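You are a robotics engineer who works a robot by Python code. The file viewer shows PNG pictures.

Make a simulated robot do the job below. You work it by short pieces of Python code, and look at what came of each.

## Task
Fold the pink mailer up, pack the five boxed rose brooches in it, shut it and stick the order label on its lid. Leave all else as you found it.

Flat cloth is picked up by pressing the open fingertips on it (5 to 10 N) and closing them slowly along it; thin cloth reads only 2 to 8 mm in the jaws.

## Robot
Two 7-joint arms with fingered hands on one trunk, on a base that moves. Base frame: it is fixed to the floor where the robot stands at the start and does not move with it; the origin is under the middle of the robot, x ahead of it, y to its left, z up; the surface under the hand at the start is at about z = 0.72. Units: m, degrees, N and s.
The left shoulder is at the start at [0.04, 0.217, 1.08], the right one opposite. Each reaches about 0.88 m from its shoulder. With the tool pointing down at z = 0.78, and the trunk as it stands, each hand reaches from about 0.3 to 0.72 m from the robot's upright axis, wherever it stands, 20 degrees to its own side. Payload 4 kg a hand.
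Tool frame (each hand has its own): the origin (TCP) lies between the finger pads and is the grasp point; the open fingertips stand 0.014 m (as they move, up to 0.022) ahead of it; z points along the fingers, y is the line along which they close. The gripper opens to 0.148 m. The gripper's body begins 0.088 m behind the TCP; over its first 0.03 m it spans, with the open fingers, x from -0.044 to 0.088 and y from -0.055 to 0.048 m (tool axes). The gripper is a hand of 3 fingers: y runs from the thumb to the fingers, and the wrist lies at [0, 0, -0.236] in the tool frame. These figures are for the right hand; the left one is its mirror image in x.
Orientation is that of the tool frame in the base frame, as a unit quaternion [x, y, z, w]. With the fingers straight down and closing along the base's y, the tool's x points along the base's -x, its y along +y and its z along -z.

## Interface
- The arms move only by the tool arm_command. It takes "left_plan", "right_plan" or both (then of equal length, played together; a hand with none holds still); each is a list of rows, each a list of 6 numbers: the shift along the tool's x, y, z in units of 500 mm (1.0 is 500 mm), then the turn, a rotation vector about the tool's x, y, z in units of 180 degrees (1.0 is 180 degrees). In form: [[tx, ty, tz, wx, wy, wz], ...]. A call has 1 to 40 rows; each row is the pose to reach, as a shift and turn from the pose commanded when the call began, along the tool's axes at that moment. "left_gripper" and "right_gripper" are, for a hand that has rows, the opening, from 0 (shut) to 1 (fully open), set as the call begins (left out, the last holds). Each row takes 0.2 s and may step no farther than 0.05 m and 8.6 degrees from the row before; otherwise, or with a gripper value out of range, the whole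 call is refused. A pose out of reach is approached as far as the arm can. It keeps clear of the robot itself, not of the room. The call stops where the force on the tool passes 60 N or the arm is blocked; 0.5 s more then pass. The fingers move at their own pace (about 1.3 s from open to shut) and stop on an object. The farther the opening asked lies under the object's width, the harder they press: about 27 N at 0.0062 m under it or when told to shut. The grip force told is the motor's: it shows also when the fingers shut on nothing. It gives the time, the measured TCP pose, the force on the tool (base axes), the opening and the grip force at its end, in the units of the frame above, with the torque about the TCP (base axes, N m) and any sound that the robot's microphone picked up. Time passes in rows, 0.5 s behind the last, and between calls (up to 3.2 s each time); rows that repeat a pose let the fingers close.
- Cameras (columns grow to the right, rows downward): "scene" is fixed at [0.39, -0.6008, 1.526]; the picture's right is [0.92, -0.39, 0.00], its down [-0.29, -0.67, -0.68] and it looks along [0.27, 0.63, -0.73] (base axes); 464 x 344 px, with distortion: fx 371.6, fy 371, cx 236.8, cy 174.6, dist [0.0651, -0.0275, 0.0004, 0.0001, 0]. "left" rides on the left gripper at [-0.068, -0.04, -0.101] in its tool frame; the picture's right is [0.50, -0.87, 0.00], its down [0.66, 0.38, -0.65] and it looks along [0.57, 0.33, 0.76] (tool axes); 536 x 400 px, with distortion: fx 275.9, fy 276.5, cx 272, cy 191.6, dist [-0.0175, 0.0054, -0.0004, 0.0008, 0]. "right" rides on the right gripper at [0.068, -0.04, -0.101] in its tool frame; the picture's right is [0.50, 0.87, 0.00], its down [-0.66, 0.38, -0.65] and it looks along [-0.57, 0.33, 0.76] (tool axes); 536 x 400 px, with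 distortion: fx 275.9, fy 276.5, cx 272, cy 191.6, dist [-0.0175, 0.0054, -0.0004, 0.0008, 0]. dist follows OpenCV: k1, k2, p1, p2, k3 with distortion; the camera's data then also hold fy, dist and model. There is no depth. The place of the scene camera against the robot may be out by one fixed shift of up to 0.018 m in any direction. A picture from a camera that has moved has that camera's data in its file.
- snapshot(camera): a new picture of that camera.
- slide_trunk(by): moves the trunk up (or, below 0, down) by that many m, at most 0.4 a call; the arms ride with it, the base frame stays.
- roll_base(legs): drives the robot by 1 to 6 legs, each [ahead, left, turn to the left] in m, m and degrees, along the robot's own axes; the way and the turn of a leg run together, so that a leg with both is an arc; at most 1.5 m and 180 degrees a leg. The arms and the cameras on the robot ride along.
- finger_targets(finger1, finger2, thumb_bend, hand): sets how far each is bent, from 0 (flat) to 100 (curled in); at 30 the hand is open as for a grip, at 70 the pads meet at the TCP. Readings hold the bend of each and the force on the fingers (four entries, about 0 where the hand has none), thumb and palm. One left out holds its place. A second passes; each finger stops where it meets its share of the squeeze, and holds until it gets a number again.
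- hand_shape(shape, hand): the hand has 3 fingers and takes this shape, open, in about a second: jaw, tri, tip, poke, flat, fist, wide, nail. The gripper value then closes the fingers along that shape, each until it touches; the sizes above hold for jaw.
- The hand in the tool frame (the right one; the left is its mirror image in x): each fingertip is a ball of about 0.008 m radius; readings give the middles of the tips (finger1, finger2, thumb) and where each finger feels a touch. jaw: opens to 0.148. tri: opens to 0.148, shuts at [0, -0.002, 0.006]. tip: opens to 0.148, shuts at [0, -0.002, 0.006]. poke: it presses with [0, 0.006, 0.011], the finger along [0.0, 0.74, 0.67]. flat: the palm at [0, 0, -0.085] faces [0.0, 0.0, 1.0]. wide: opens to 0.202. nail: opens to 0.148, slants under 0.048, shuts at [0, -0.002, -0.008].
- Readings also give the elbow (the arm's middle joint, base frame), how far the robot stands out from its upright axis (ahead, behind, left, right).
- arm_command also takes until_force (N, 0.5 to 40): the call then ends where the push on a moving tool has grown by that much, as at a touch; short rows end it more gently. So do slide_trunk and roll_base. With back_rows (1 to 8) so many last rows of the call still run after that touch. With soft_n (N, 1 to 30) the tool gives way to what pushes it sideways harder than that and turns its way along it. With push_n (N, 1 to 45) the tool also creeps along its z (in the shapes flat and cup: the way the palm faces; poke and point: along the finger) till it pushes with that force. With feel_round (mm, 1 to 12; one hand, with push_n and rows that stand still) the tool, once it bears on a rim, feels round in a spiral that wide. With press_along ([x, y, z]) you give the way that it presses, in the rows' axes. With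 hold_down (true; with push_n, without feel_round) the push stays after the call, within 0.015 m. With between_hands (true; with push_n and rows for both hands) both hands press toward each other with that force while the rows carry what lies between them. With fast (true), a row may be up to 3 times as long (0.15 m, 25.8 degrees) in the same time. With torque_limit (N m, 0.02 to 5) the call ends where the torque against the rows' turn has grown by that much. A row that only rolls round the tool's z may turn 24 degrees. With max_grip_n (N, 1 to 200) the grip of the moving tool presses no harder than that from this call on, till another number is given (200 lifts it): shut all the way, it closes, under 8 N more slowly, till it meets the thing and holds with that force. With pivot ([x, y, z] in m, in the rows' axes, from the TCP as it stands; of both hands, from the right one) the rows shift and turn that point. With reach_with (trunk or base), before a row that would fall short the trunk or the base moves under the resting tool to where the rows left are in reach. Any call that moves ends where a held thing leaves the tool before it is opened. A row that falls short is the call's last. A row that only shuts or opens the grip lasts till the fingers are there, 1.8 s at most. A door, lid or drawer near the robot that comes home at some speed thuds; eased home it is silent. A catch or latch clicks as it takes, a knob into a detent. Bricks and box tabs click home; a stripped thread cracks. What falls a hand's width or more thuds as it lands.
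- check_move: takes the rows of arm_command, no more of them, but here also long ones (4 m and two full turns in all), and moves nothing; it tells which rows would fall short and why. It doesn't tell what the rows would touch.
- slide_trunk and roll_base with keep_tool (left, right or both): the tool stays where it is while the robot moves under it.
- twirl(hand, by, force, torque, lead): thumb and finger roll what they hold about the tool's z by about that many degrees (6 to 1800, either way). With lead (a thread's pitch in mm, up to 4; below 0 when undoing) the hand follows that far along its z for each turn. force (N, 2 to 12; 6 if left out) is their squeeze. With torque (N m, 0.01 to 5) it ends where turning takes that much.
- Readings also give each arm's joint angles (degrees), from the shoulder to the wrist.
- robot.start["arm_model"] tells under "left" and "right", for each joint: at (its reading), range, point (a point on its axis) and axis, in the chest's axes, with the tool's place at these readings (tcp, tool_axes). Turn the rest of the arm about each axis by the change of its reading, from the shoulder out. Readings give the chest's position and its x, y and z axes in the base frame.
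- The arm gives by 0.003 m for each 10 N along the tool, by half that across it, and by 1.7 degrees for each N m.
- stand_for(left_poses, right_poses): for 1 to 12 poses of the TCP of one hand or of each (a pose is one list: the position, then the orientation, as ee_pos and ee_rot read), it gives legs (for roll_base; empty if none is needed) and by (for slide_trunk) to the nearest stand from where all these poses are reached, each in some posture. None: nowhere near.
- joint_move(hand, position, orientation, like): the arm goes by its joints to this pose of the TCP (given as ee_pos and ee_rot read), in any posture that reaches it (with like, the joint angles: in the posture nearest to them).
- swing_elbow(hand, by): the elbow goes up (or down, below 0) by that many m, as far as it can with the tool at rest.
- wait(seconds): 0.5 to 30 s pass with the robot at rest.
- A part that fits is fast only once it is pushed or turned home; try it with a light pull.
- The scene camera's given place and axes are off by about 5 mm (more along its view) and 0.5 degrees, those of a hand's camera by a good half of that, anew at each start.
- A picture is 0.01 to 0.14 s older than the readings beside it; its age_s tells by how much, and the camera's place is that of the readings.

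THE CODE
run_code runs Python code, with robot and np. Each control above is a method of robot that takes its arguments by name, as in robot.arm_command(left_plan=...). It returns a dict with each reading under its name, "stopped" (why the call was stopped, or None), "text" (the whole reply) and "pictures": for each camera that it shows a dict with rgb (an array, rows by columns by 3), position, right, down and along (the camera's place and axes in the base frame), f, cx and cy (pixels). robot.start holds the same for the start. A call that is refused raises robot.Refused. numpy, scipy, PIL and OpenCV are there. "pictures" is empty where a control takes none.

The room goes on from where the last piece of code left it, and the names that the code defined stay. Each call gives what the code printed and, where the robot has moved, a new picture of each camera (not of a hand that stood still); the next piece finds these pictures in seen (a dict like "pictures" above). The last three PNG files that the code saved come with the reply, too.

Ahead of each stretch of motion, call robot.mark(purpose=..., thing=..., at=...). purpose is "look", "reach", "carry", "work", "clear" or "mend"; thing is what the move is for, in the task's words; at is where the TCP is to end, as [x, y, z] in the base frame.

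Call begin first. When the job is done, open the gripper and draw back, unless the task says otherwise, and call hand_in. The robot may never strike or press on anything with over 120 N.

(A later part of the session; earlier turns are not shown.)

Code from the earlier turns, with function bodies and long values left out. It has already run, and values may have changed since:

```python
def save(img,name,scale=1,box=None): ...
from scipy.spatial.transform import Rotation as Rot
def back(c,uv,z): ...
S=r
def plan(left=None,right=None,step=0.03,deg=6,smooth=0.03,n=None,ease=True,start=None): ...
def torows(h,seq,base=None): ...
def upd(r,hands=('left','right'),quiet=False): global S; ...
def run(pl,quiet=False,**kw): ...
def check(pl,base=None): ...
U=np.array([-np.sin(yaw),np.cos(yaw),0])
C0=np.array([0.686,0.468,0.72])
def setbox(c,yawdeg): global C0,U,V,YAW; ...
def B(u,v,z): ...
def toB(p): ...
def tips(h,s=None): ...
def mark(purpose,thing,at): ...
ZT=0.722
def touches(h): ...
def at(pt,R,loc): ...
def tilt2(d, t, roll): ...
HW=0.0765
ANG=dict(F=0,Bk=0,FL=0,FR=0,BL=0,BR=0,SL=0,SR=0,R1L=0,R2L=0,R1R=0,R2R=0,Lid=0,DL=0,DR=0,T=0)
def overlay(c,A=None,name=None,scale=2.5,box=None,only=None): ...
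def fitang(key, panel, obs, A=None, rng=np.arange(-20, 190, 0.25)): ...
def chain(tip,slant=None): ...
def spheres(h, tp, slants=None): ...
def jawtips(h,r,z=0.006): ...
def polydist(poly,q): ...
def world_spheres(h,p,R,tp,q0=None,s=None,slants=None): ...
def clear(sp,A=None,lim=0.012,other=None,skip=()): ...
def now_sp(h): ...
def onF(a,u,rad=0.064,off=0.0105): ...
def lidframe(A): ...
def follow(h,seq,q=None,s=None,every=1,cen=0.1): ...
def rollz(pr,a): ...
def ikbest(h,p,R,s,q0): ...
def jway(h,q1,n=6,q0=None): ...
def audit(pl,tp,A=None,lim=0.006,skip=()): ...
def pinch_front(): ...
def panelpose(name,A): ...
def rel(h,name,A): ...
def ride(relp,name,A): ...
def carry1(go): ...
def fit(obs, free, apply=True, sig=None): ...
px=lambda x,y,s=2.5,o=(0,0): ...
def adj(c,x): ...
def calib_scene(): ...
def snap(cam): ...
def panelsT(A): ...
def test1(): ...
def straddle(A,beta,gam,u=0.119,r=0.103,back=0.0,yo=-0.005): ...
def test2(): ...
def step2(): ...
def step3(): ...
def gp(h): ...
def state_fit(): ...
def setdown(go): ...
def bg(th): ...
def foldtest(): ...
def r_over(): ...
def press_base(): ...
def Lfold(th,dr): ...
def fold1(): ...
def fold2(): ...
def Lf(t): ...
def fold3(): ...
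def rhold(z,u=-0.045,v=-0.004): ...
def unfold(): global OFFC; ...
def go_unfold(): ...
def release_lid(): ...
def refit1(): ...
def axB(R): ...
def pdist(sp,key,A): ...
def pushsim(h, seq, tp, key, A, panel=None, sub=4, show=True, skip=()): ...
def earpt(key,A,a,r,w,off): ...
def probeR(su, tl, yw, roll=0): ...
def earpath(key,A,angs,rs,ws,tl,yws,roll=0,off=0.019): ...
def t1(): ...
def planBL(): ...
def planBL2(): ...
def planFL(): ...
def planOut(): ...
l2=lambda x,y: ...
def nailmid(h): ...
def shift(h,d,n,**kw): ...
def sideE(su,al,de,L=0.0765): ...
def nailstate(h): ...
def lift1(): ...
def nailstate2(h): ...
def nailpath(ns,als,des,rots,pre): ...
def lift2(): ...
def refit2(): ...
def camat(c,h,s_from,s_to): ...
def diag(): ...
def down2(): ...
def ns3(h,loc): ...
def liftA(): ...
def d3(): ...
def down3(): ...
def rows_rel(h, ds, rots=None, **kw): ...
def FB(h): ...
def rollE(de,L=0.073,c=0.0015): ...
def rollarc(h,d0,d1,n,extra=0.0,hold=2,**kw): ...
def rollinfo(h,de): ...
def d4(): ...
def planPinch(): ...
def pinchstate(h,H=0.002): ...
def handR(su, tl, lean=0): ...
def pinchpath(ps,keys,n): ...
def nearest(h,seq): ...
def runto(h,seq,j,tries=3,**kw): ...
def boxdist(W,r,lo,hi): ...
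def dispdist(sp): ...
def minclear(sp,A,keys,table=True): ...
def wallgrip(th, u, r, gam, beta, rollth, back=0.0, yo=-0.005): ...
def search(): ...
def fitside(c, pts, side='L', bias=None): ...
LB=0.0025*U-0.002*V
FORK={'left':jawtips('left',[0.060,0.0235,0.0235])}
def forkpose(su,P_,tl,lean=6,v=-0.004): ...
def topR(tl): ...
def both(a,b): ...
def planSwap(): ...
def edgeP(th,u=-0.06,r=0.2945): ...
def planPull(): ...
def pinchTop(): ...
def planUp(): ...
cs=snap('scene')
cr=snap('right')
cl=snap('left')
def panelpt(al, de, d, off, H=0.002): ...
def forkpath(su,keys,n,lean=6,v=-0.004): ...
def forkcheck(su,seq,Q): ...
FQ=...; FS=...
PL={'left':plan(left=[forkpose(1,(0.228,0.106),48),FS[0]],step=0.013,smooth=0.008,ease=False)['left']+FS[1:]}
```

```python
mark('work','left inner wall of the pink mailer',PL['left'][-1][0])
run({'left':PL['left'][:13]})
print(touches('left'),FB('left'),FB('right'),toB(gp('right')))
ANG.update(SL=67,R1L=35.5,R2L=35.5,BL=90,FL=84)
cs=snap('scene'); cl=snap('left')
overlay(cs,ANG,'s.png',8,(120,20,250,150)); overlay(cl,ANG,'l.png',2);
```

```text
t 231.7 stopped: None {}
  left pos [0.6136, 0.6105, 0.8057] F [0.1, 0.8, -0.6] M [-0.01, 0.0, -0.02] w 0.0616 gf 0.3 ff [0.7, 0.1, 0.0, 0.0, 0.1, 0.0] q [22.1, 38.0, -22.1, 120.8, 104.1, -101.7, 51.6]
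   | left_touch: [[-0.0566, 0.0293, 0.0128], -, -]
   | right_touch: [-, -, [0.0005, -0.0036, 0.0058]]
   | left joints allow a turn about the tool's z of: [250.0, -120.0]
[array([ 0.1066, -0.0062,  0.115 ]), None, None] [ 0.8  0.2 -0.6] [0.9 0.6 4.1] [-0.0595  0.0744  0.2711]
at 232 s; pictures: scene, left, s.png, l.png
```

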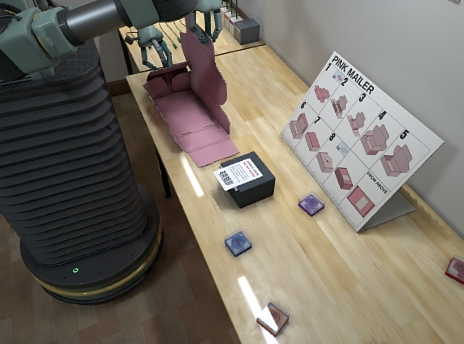

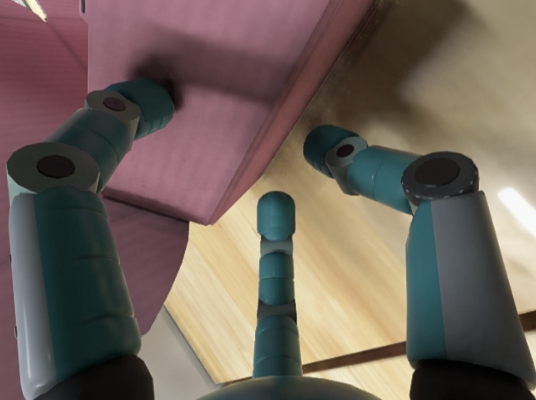

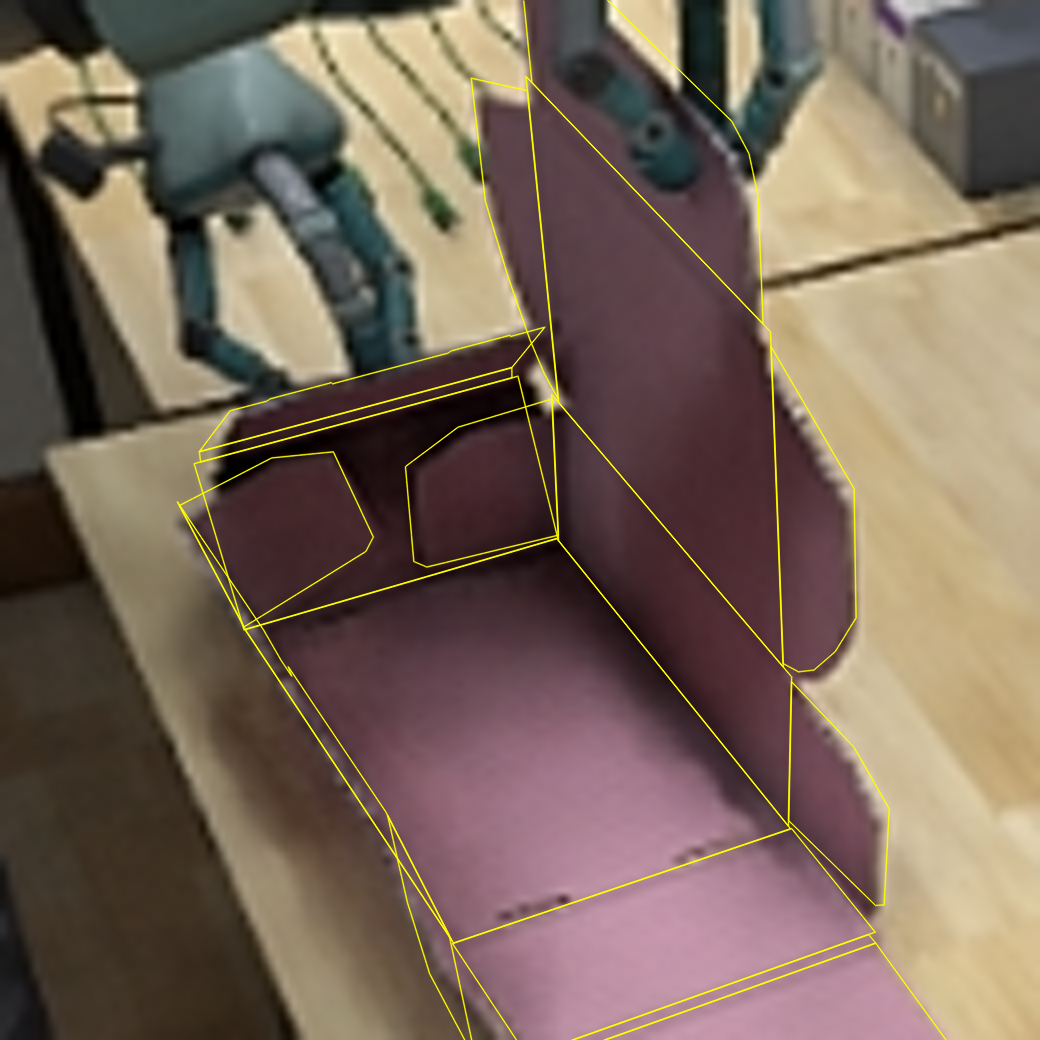

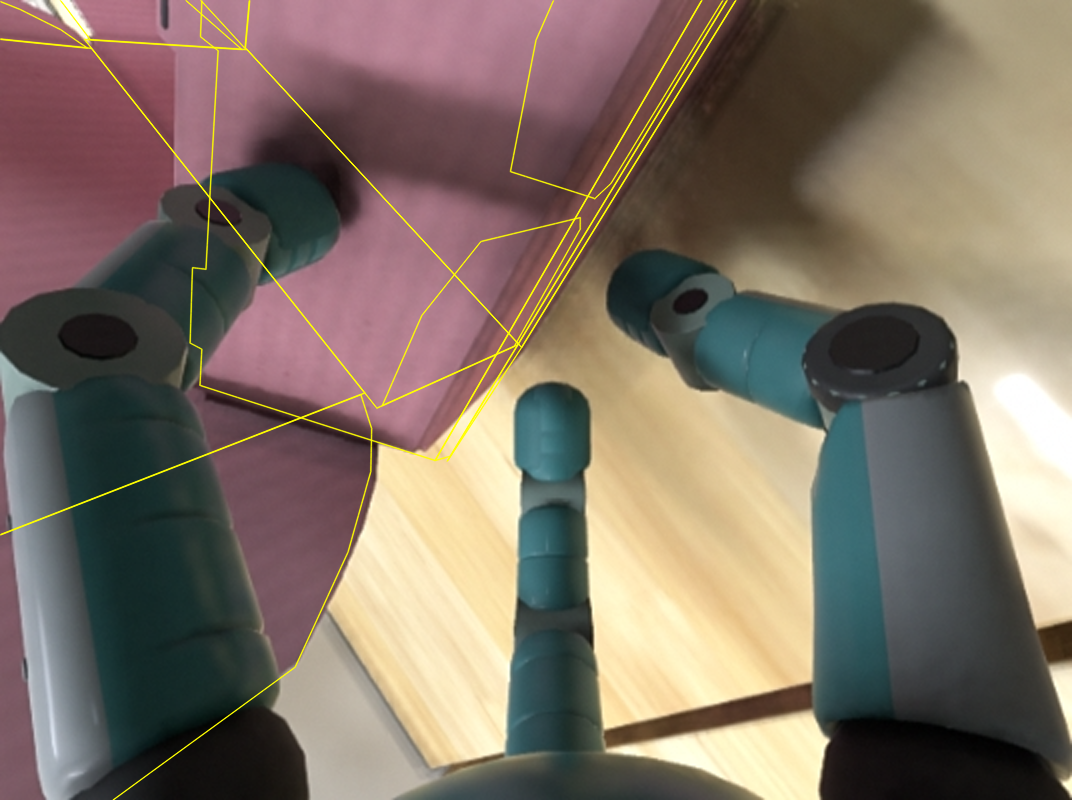

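```python
run({'left':PL['left'][13:]})
print(touches('left'),FB('left'),FB('right'),toB(gp('right')))
ANG.update(SL=89.5,R1L=51,R2L=51,BL=90,FL=90,F=80)
cs=snap('scene'); cl=snap('left')
overlay(cs,ANG,'s.png',8,(120,20,250,150)); overlay(cl,ANG,'l.png',2);
```

```text
t 234.0 stopped: None {}
  left pos [0.6166, 0.5747, 0.8011] F [0.0, 14.8, 29.2] M [-2.03, 0.06, -0.05] w 0.0611 gf 15.6 ff [30.6, 0.1, 0.0, 0.0, 0.0, 0.0] q [40.6, 32.9, -45.9, 123.2, 100.3, -119.9, 82.8]
   | left_touch: [[-0.0609, 0.0255, 0.013], -, -]
   | right_touch: [-, -, [0.0, -0.0046, 0.0054]]
   | left joints allow a turn about the tool's z of: [270.0, -80.0]
[array([ 0.0613, -0.0099,  0.089 ]), None, None] [14.7  1.6 29.2] [-3.4  0.6  2.5] [-0.0607  0.0736  0.2709]
at 234 s; pictures: scene, left, s.png, l.png
```

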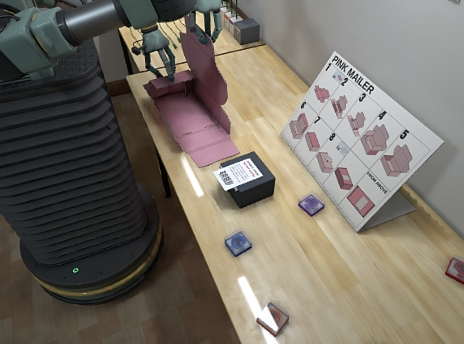

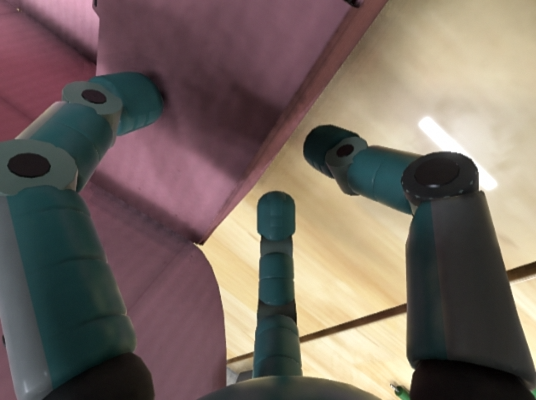

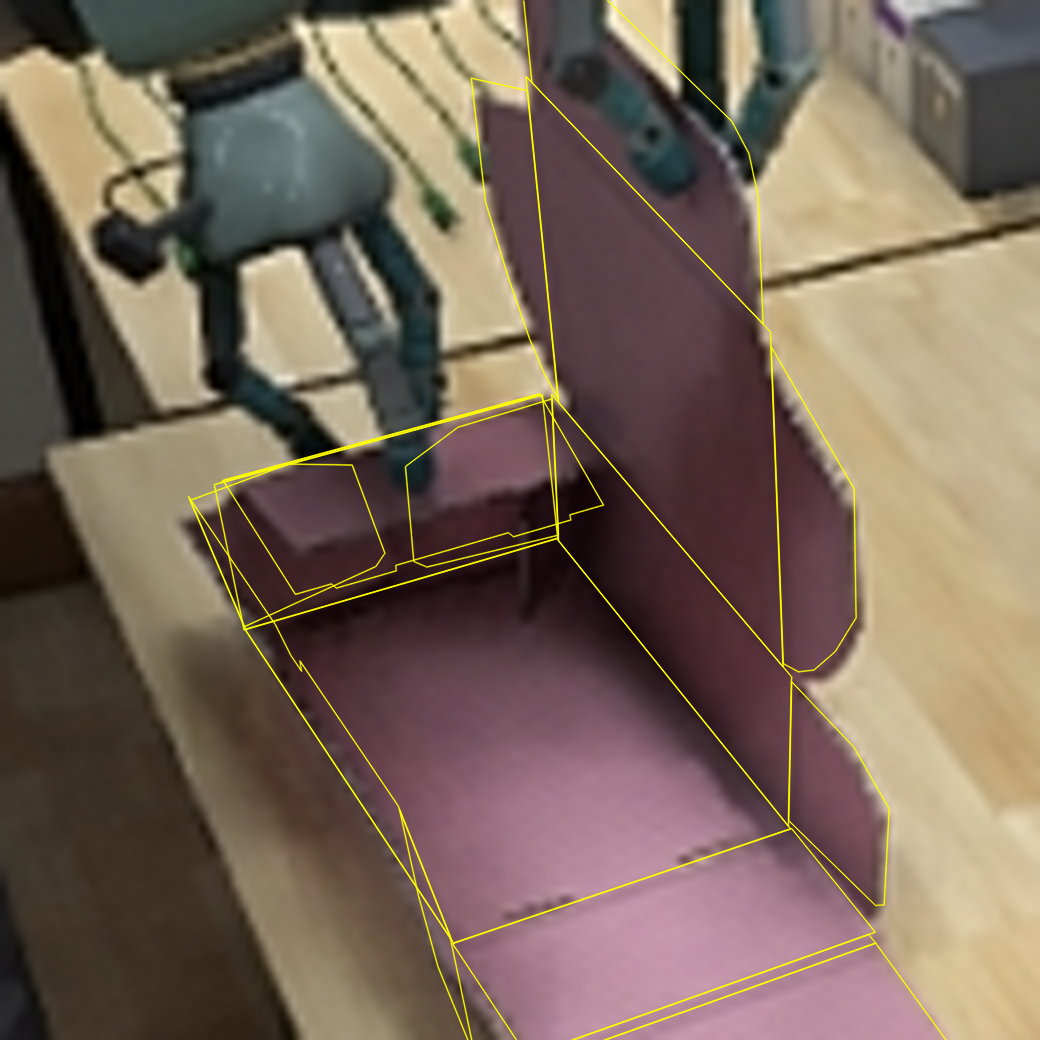

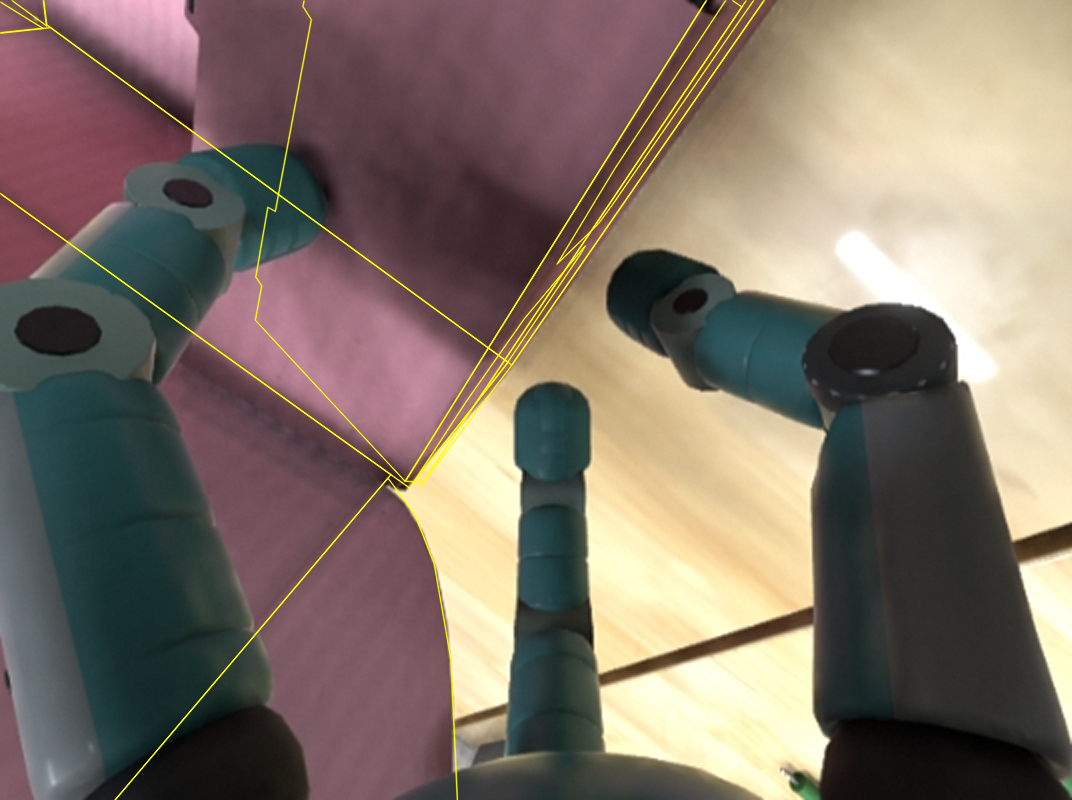

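```python
def gam(im,g=0.6): return (255*(im/255.0)**g).astype(np.uint8)
def stack(cam,n=6):
    cs_=[snap(cam) for _ in range(n)]; c=dict(cs_[0]); c['rgb']=np.mean([x['rgb'] for x in cs_],0).astype(np.uint8); return c
cs=stack('scene'); cl=stack('left',3); cr=stack('right',3)
save(gam(cs['rgb'],0.55),'s.png',14,(135,55,215,125)); save(gam(cl['rgb'],0.7),'l.png',2.5); save(cr['rgb'],'r.png',2)
```

```text
at 234 s; pictures: s.png, l.png, r.png
```

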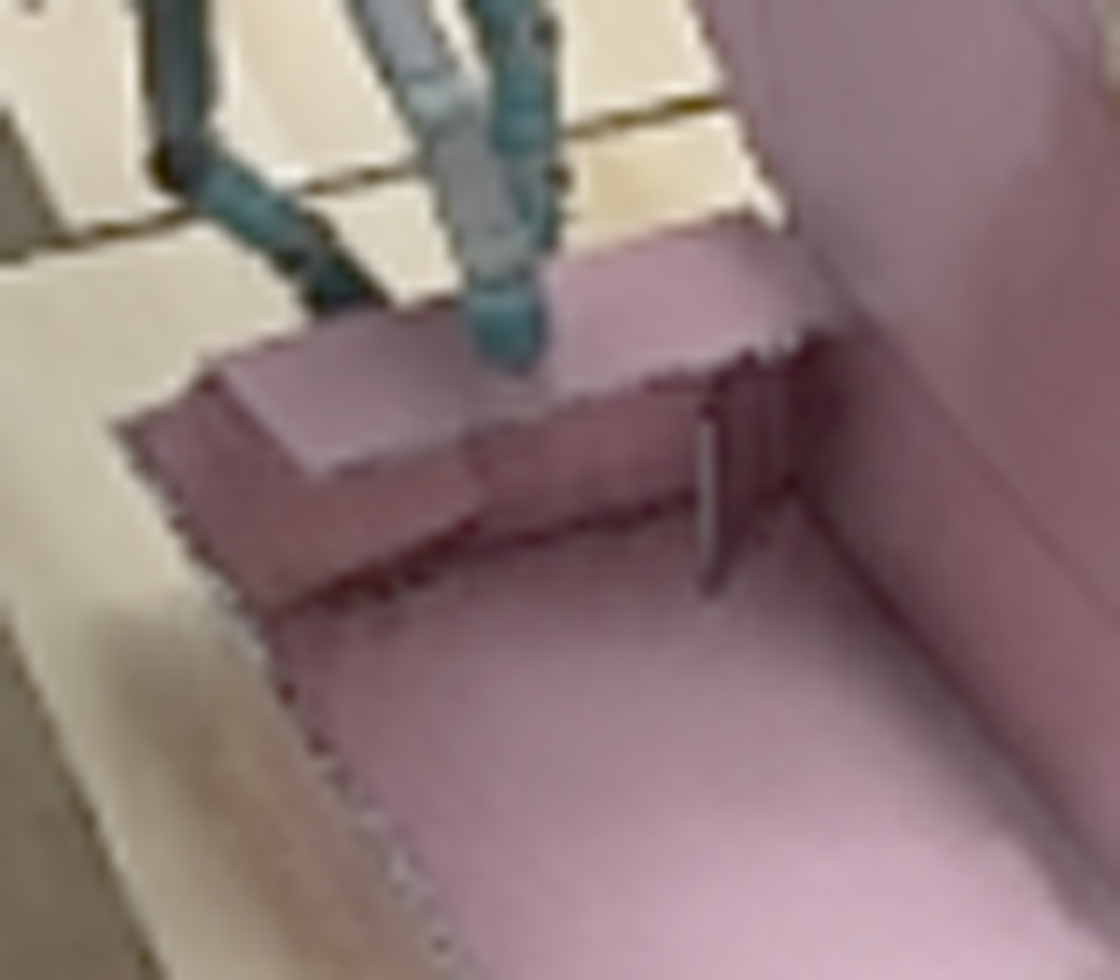

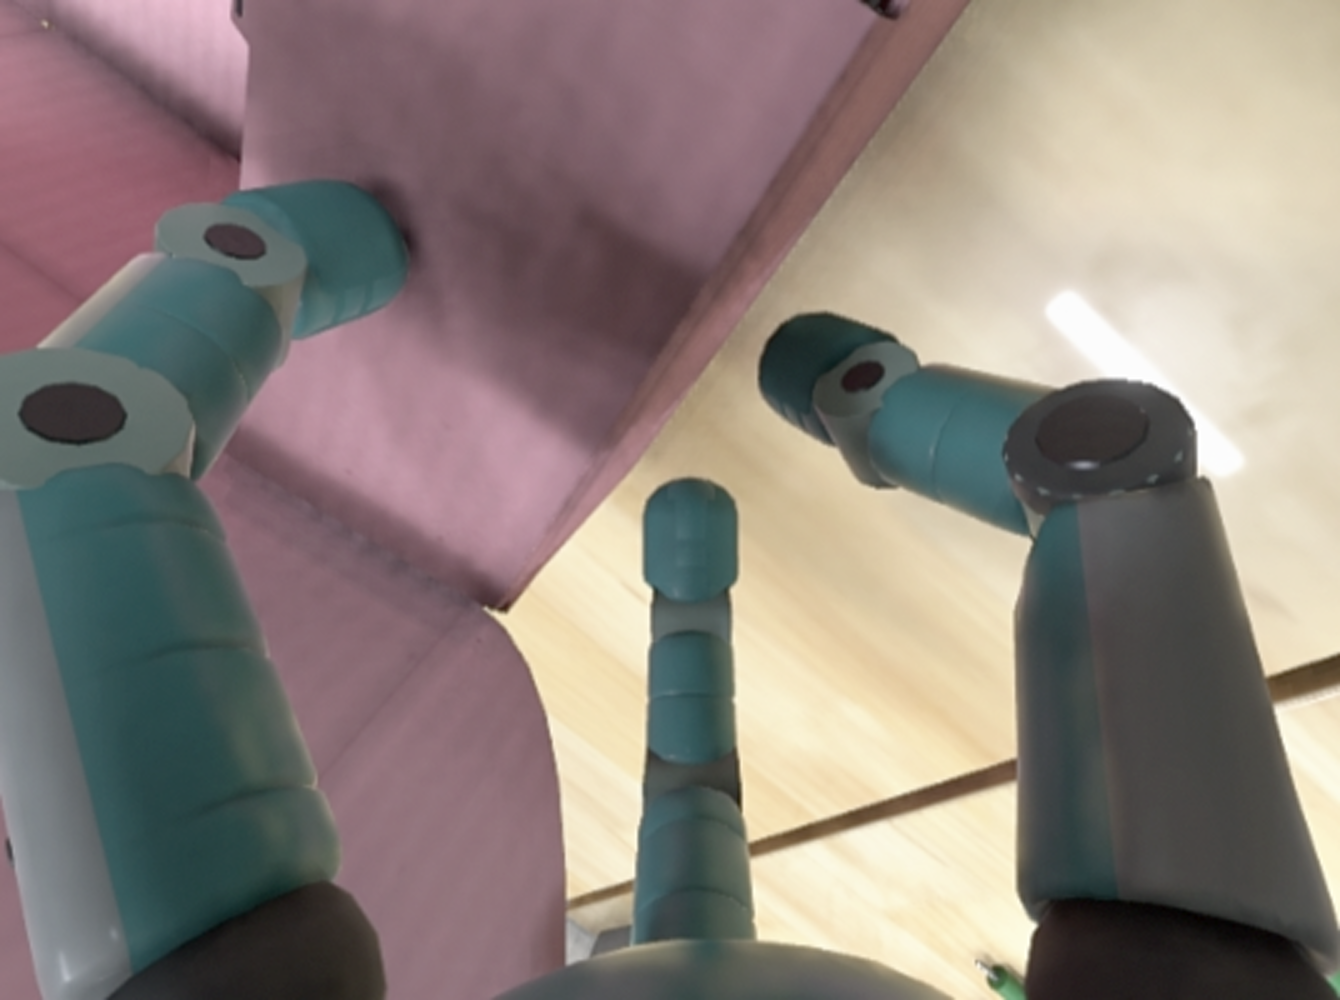

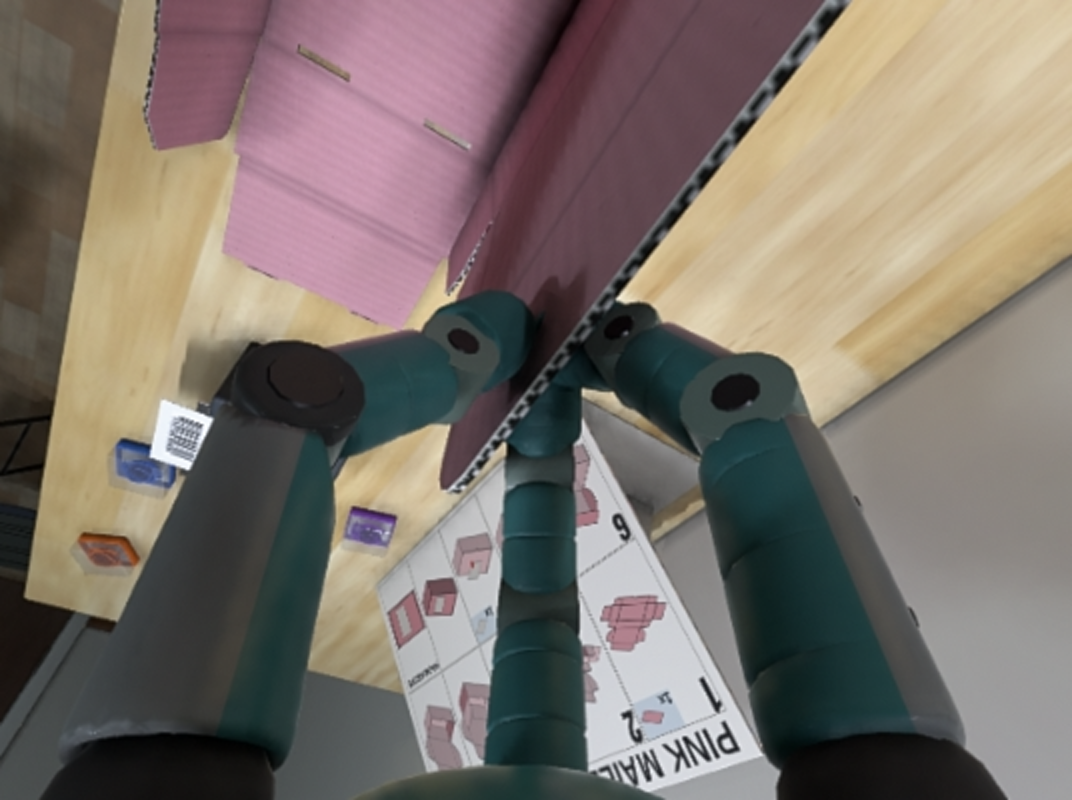

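```python
print('ear corner seen at',toB(back(cl,[(352,2)],ZT+0.080)).round(4))
def runb(pl,base,**kw):
    a={h+'_plan':torows(h,seq,base.get(h)) for h,seq in pl.items()}
    return upd(robot.arm_command(**a,**kw),tuple(pl))
CMD=PL['left'][-1]
def backoff():
    return plan(left=[forkpose(1,(0.072,0.098),24),forkpose(1,(0.098,0.116),34)],step=0.011,deg=4,smooth=0.008,start={'left':CMD},ease=False)
PB=backoff()
mark('mend','left inner wall of the pink mailer',PB['left'][-1][0])
runb(PB,{'left':CMD})
print(touches('left'),FB('left'),FB('right'),toB(gp('right')),toB(tips('left')).round(4))
ANG.update(SL=74,R1L=35,R2L=35,BL=90,FL=86,F=76)
cs=stack('scene'); cl=snap('left')
cs['rgb']=gam(cs['rgb']); overlay(cs,ANG,'s.png',12,(130,45,220,130)); overlay(cl,ANG,'l.png',2);
```

```text
ear corner seen at [[ 0.1168 -0.0718  0.08  ]]
t 235.7 stopped: None {}
  left pos [0.6116, 0.5986, 0.8101] F [-0.3, 0.4, 0.3] M [-0.07, 0.0, -0.02] w 0.06 gf 0.6 ff [0.9, 0.0, 0.1, 0.0, 0.0, 0.0] q [28.8, 37.6, -30.0, 123.6, 102.3, -107.8, 63.4]
   | left_touch: [[-0.0609, 0.0242, 0.0144], -, -]
   | right_touch: [-, -, [-0.0005, -0.0044, 0.005]]
   | left joints allow a turn about the tool's z of: [250.0, -110.0]
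[array([ 0.0897, -0.015 ,  0.1111]), None, None] [ 0.4 -0.3  0.3] [-0.1  0.6  5. ] [-0.0604  0.0746  0.2711] [[ 0.0962 -0.0107  0.1169]
 [ 0.1578  0.017   0.0784]
 [ 0.1576 -0.0226  0.0744]]
at 236 s; pictures: scene, left, s.png, l.png
```

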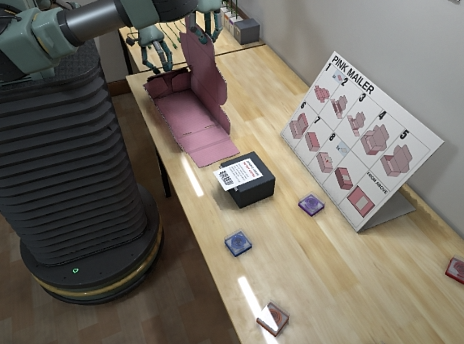

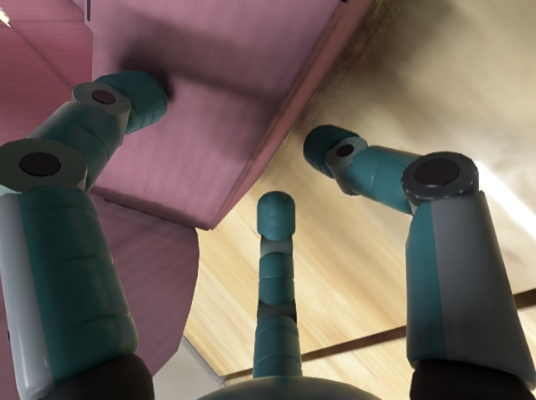

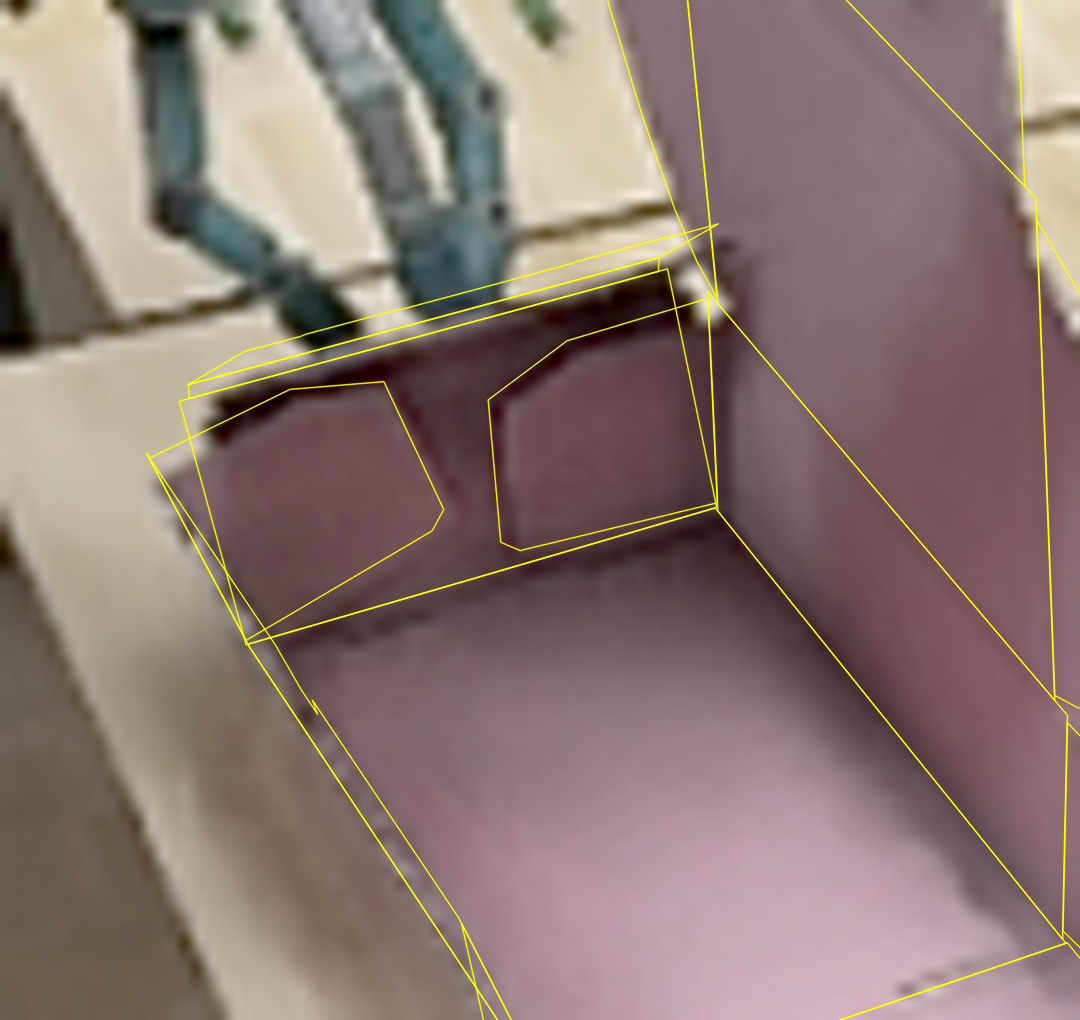

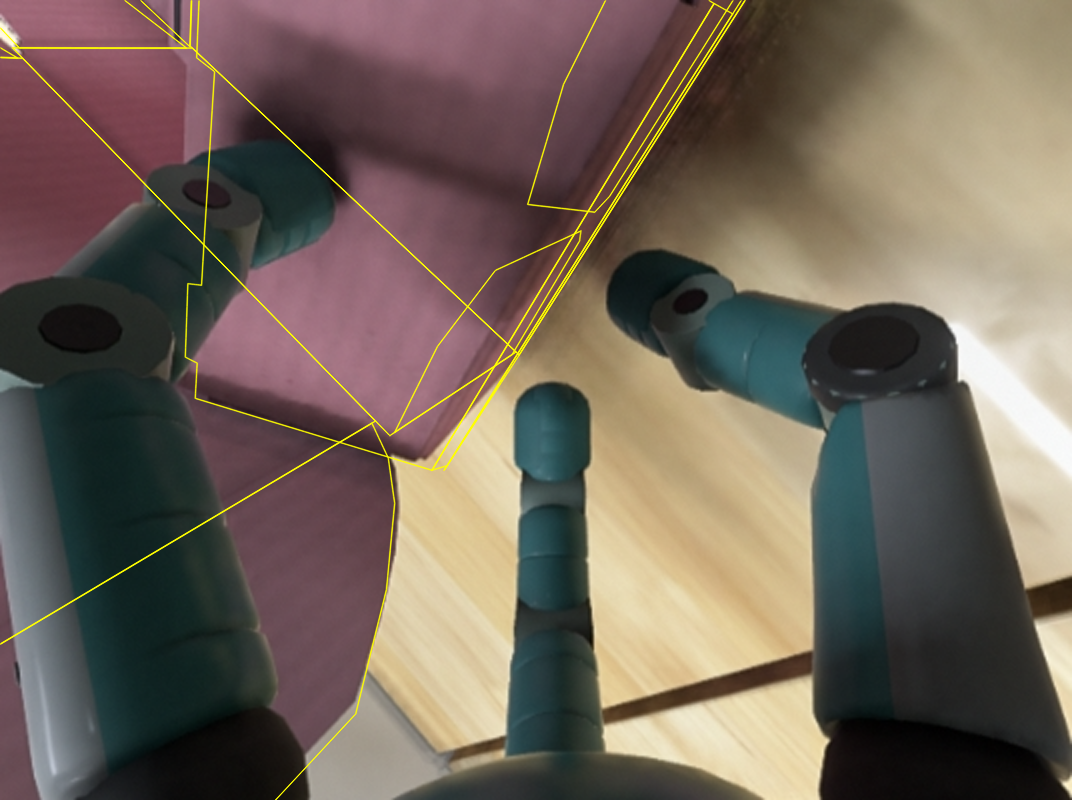

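```python
cr=stack('right',3); overlay(cr,ANG,'r.png',4,(40,0,300,190)); print(S['left_fingertips'],S['left_bend'])
cs=stack('scene'); cs['rgb']=gam(cs['rgb']); save(cs['rgb'],'s.png',8,(125,45,255,175))
```

```text
[[-0.0564, 0.0272, 0.0063], [0.0196, 0.0107, 0.0063], [-0.0004, -0.0237, 0.0063]] [41.0, 62.0, 62.0]
at 236 s; pictures: r.png, s.png
```

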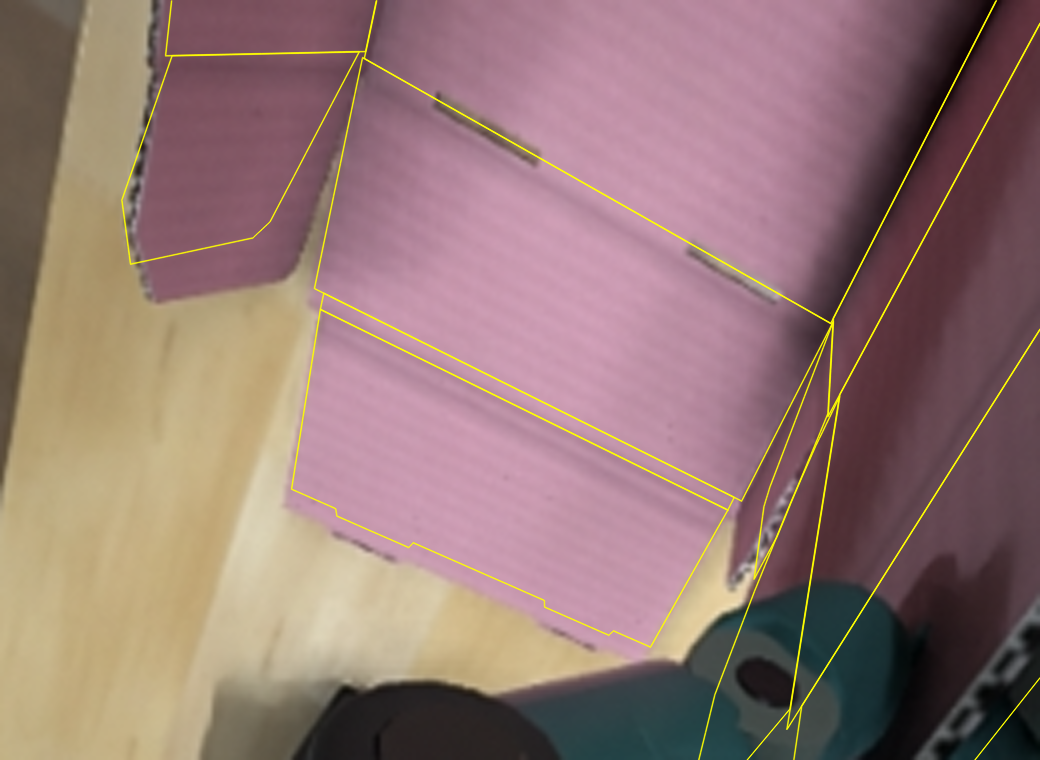

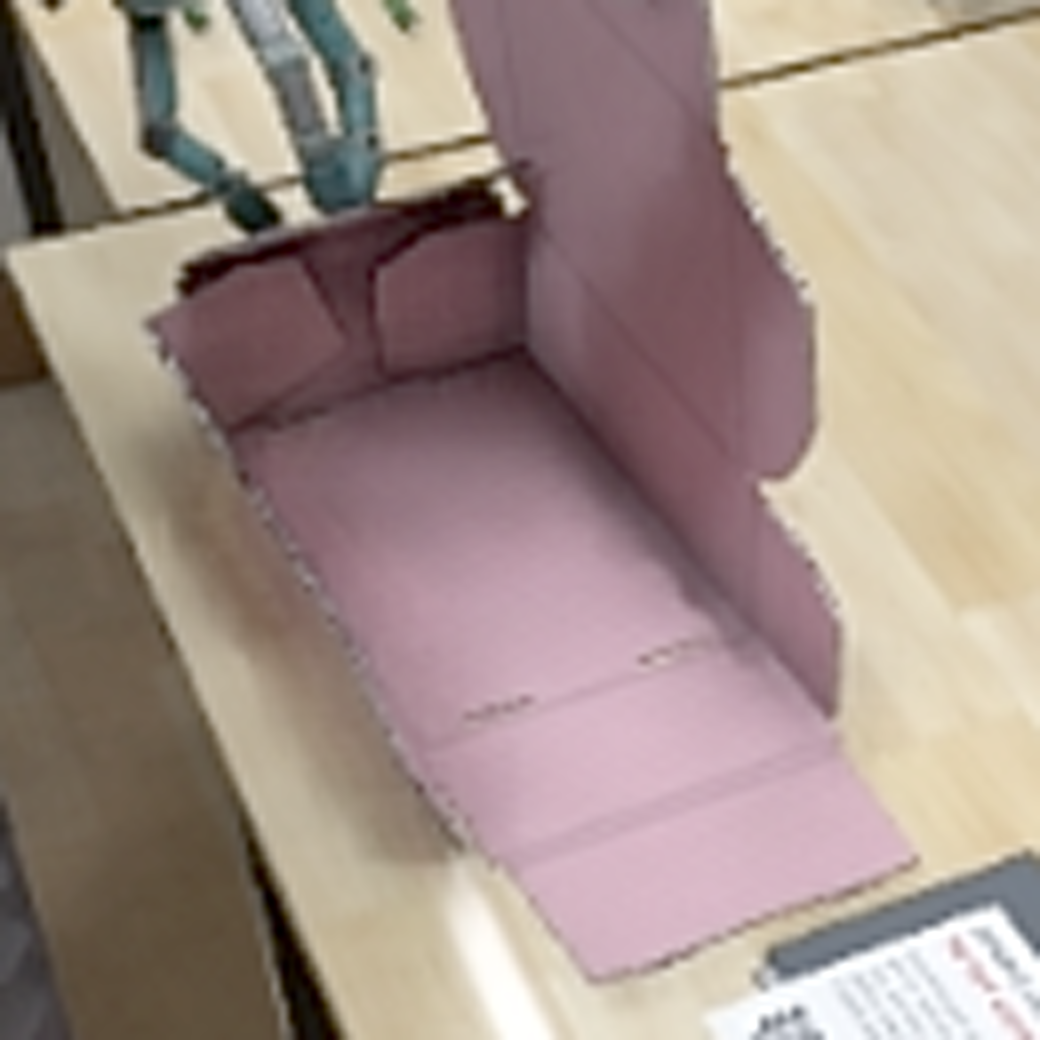

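```python
setbox((C0-0.003*U)[:2],YAW)
TP=np.array(S['left_fingertips']); TP[2]=(0,-0.069,0.006)
def fpose(P_,tl,lean,roll,v,su=1,tp=None):
    tp=TP if tp is None else tp
    return at(B(su*P_[0],v,P_[1]),Rot.from_rotvec(U*np.radians(-lean))*tilt2(-su*U,tl,roll*su),tp[0])
def fshow(ps,tp,al,de,su=1,**k):
    h='left' if su>0 else 'right'; sd='L' if su>0 else 'R'
    A=dict(ANG,**k); A['S'+sd]=al; A['R1'+sd]=A['R2'+sd]=de/2; A['F'+sd]=A['B'+sd]=90
    sp=world_spheres(h,*ps,tp)
    print(al,de,toB(ps[0]+ps[1].apply(tp)).round(3).tolist(),clear(sp,A,0.008,other=now_sp('right' if su>0 else 'left')))
print(toB(tips('left')).round(4))
for al,de,d,tl,le,ro in ((76,68,0.058,34,6,-60),(77,68,0.058,32,12,-72),(79,68,0.057,28,17,-84),(82,68,0.057,24,20,-95),(84,72,0.056,22,20,-97)):
    fshow(fpose(panelpt(al,de,d,0.009,0.001),tl,le,ro,-0.011),TP,al,de)
TP2=TP.copy(); TP2[2]=(0,-0.05,0.006)
for al,de,d,tl,le,ro in ((84,72,0.056,22,20,-97),(86,85,0.055,18,18,-97),(87,100,0.054,12,14,-97),(87.5,112,0.056,6,10,-97),(88,124,0.06,0,8,-97)):
    fshow(fpose(panelpt(al,de,d,0.009,0.001),tl,le,ro,-0.011),TP2,al,de,F=88)
```

```text
[[ 0.0992 -0.0107  0.1169]
 [ 0.1608  0.017   0.0784]
 [ 0.1606 -0.0226  0.0744]]
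76 68 [[0.096, -0.011, 0.119], [0.157, 0.017, 0.08], [0.176, -0.06, 0.059]] f1-tip:R2L=-1
77 68 [[0.094, -0.011, 0.118], [0.159, 0.005, 0.08], [0.165, -0.074, 0.06]] f1-tip:R2L=-1
79 68 [[0.091, -0.011, 0.117], [0.159, -0.008, 0.08], [0.149, -0.088, 0.061]] f1-tip:R2L=-0
82 68 [[0.084, -0.011, 0.115], [0.152, -0.022, 0.079], [0.128, -0.099, 0.063]] f1-tip:R2L=-0 th-tip:FL=2 th-tip:F=2
84 72 [[0.079, -0.011, 0.11], [0.147, -0.026, 0.075], [0.12, -0.102, 0.06]] f1-tip:R2L=-0 th-tip:F=-0 th-tip:FL=1 th-mid:F=7
84 72 [[0.079, -0.011, 0.11], [0.147, -0.026, 0.075], [0.122, -0.084, 0.065]] th-tip:F=-4 th-tip:FL=-4 th-tip:SL=-0 f1-tip:R2L=-0 th-tip:R1L=4 th-tip:R2L=6
86 85 [[0.07, -0.011, 0.096], [0.14, -0.028, 0.067], [0.114, -0.086, 0.057]] th-tip:F=-3 f1-tip:R2L=-1 th-tip:FL=-0 f2-tip:SL=4 th-tip:SL=5 th-mid:F=5 th-mid:FL=6 f2-tip:R1L=6
87 100 [[0.066, -0.011, 0.08], [0.138, -0.032, 0.059], [0.112, -0.09, 0.051]] f1-tip:R2L=-2 th-tip:F=1 f2-tip:SL=4 th-tip:FL=4 th-mid:F=7
87.5 112 [[0.064, -0.011, 0.067], [0.137, -0.035, 0.055], [0.111, -0.092, 0.048]] f1-tip:R2L=-3 f2-tip:SL=4 th-tip:F=4 th-tip:FL=7
88 124 [[0.063, -0.011, 0.053], [0.137, -0.036, 0.049], [0.11, -0.094, 0.042]] f1-tip:R2L=-4 f2-tip:SL=4 th-tip:F=5 f2-tip:FL=8
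at 236 s; pictures: none, as the robot has not moved
```

```python
TP[2]=(0,-0.072,0.006)
for al,de,d,tl,le,ro in ((76,68,0.058,34,6,-60),(77,68,0.058,32,12,-72),(79,68,0.057,28,17,-84),(81,68,0.057,24,20,-96),(83,72,0.056,21,21,-108)):
    fshow(fpose(panelpt(al,de,d,0.009,0.001),tl,le,ro,-0.011),TP,al,de)
TP2=TP.copy(); TP2[2]=(0,-0.047,0.006)
for al,de,d,tl,le,ro in ((83,72,0.056,21,21,-108),(85,85,0.055,18,21,-108),(87,100,0.054,12,20,-107),(87.5,112,0.056,6,18,-105),(88,124,0.06,0,15,-102)):
    fshow(fpose(panelpt(al,de,d,0.009,0.001),tl,le,ro,-0.011),TP2,al,de,F=88)
def planYaw():
    return plan(left=[fpose(panelpt(al,de,d,0.009,0.001),tl,le,ro,-0.011) for al,de,d,tl,le,ro in ((77,68,0.058,32,12,-72),(79,68,0.057,28,17,-84),(81,68,0.057,24,20,-96),(83,72,0.056,21,21,-108))],step=0.012,deg=5,smooth=0.004)
PL=planYaw(); follow('left',PL['left'],every=3); check(PL)
```

```text
76 68 [[0.096, -0.011, 0.119], [0.157, 0.017, 0.08], [0.178, -0.063, 0.058]] f1-tip:R2L=-1
77 68 [[0.094, -0.011, 0.118], [0.159, 0.005, 0.08], [0.166, -0.077, 0.059]] f1-tip:R2L=-1
79 68 [[0.091, -0.011, 0.117], [0.159, -0.008, 0.08], [0.149, -0.091, 0.06]] f1-tip:R2L=-0
81 68 [[0.086, -0.011, 0.116], [0.154, -0.024, 0.079], [0.128, -0.103, 0.063]] f1-tip:R2L=-0 th-tip:F=4 th-tip:FL=4
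83 72 [[0.081, -0.011, 0.111], [0.144, -0.039, 0.074], [0.102, -0.112, 0.063]] f1-tip:R2L=-0 f2-tip:SL=3 f2-tip:R1L=4
83 72 [[0.081, -0.011, 0.111], [0.144, -0.039, 0.074], [0.11, -0.089, 0.069]] f1-tip:R2L=-0 th-tip:F=0 f2-tip:SL=3 f2-tip:R1L=4 th-tip:FL=5
85 85 [[0.072, -0.011, 0.097], [0.136, -0.04, 0.064], [0.101, -0.09, 0.057]] f1-tip:R2L=-1 f2-tip:SL=-1 th-tip:F=1 f2-tip:R1L=4 f2-tip:FL=7
87 100 [[0.066, -0.011, 0.08], [0.133, -0.042, 0.054], [0.098, -0.091, 0.045]] f1-tip:R2L=-2 f2-tip:SL=-1 th-tip:F=3 f2-tip:FL=4
87.5 112 [[0.064, -0.011, 0.067], [0.133, -0.043, 0.05], [0.099, -0.092, 0.038]] f1-tip:R2L=-3 f2-tip:SL=-0 th-tip:F=4 f2-tip:FL=4
88 124 [[0.063, -0.011, 0.053], [0.134, -0.042, 0.045], [0.103, -0.093, 0.031]] f1-tip:R2L=-3 f2-tip:SL=2 th-tip:F=5 f2-tip:FL=5 f2-mid:SL=8
0 [0.609 0.597 0.811] [  29.   39.  -32.  125.   99. -104.   66.] 0.0 [0.4  0.91 0.89]
3 [0.596 0.59  0.812] [  31.   42.  -41.  133.   88. -101.   87.] 0.0 [0.4  0.92 0.9 ]
6 [0.58  0.577 0.811] [  37.   41.  -52.  140.   80. -109.  120.] 0.0 [0.42 0.91 0.91]
9 [0.571 0.565 0.807] [  41.   38.  -60.  141.   79. -114.  140.] 0.0 [0.44 0.9  0.91]
every row is in reach
left fingertips at the last pose, as now bent (base frame): [[0.613, 0.525, 0.832], [0.579, 0.584, 0.795], [0.554, 0.554, 0.796]]
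at 236 s; pictures: scene
```

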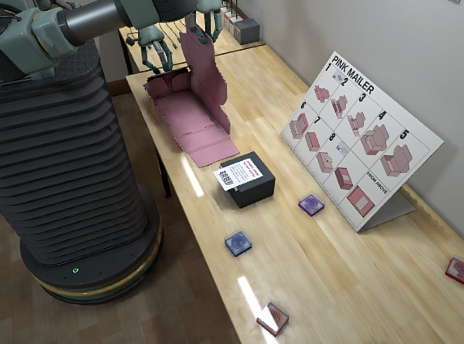

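```python
def planYaw():
    K=((77,68,0.058,33,12,-72),(79,68,0.057,30,17,-84),(81,69,0.057,27,21,-96),(83,74,0.056,25,22,-108))
    fshow(fpose(panelpt(*K[-1][:3],0.009,0.001),*K[-1][3:],-0.011),TP,*K[-1][:2])
    return plan(left=[fpose(panelpt(al,de,d,0.009,0.001),tl,le,ro,-0.011) for al,de,d,tl,le,ro in K],step=0.012,deg=5,smooth=0.004)
PL=planYaw(); check(PL)
mark('work','front wall and left inner wall of the pink mailer',PL['left'][-1][0])
upd(robot.finger_targets(thumb_bend=35,hand='left'),('left',)); print(S['left_fingertips'])
```

```text
83 74 [[0.08, -0.011, 0.109], [0.14, -0.037, 0.068], [0.101, -0.111, 0.058]] f1-tip:R2L=-1 f2-tip:SL=1 f2-tip:R1L=3
every row is in reach
left fingertips at the last pose, as now bent (base frame): [[0.613, 0.523, 0.83], [0.581, 0.581, 0.789], [0.555, 0.552, 0.791]]
t 237.1 stopped: None {}
  left pos [0.6118, 0.5988, 0.8101] F [-0.5, 1.0, 0.2] M [-0.08, -0.03, 0.04] w 0.1027 gf 0.2 ff [1.1, 0.1, 0.0, 0.1, 0.1, 0.0] q [28.8, 37.6, -29.9, 123.6, 102.3, -107.8, 63.4]
   | left_mean force: [0.02, 0.61, 0.99]
   | left_touch: [[-0.0615, 0.0247, 0.0161], -, -]
   | right_mean force: [0.67, -1.06, 3.61]
   | right_touch: [-, -, [0.0007, -0.0044, 0.005]]
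[[-0.0561, 0.0274, 0.0079], [0.0196, 0.0107, 0.0063], [0.0001, -0.0759, 0.0057]]
at 237 s; pictures: scene, left
```

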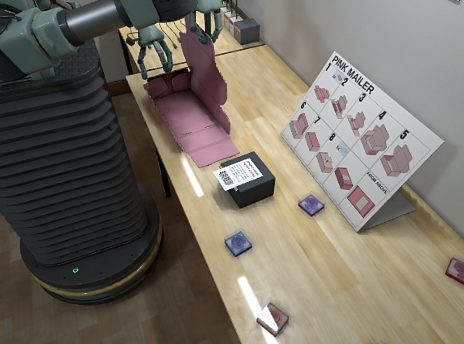

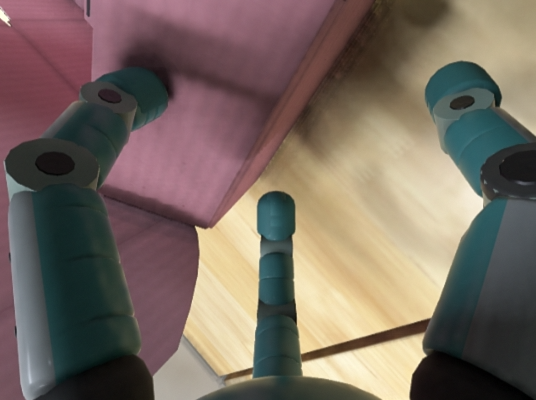

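```python
run(PL,until_force=6)
print(touches('left'),FB('left'),FB('right'),toB(tips('left')).round(4))
ANG.update(SL=83,R1L=37,R2L=37,BL=90,FL=88,F=76)
cs=stack('scene'); cl=snap('left')
cs['rgb']=gam(cs['rgb']); overlay(cs,ANG,'s.png',12,(130,45,220,130)); overlay(cl,ANG,'l.png',2);
```

```text
t 240.1 stopped: None {}
  left pos [0.5731, 0.5614, 0.8023] F [-0.1, 0.9, 1.7] M [-0.07, -0.06, 0.02] w 0.0997 gf 1.1 ff [1.7, 0.1, 0.1, 0.1, 0.0, 0.0] q [23.7, 30.6, -39.5, 141.5, 79.3, -121.3, 126.7]
   | left_touch: [[-0.0547, 0.0217, 0.0171], -, -]
   | right_touch: [-, -, [-0.0001, -0.004, 0.0051]]
   | left joints allow a turn about the tool's z of: [310.0, -50.0]
[array([ 0.0737, -0.0121,  0.0981]), None, None] [0.9 0.  1.7] [-1.3  1.   3. ] [[ 0.0752 -0.0131  0.104 ]
 [ 0.139  -0.0361  0.0678]
 [ 0.0971 -0.1146  0.0571]]
at 240 s; pictures: scene, left, s.png, l.png
```

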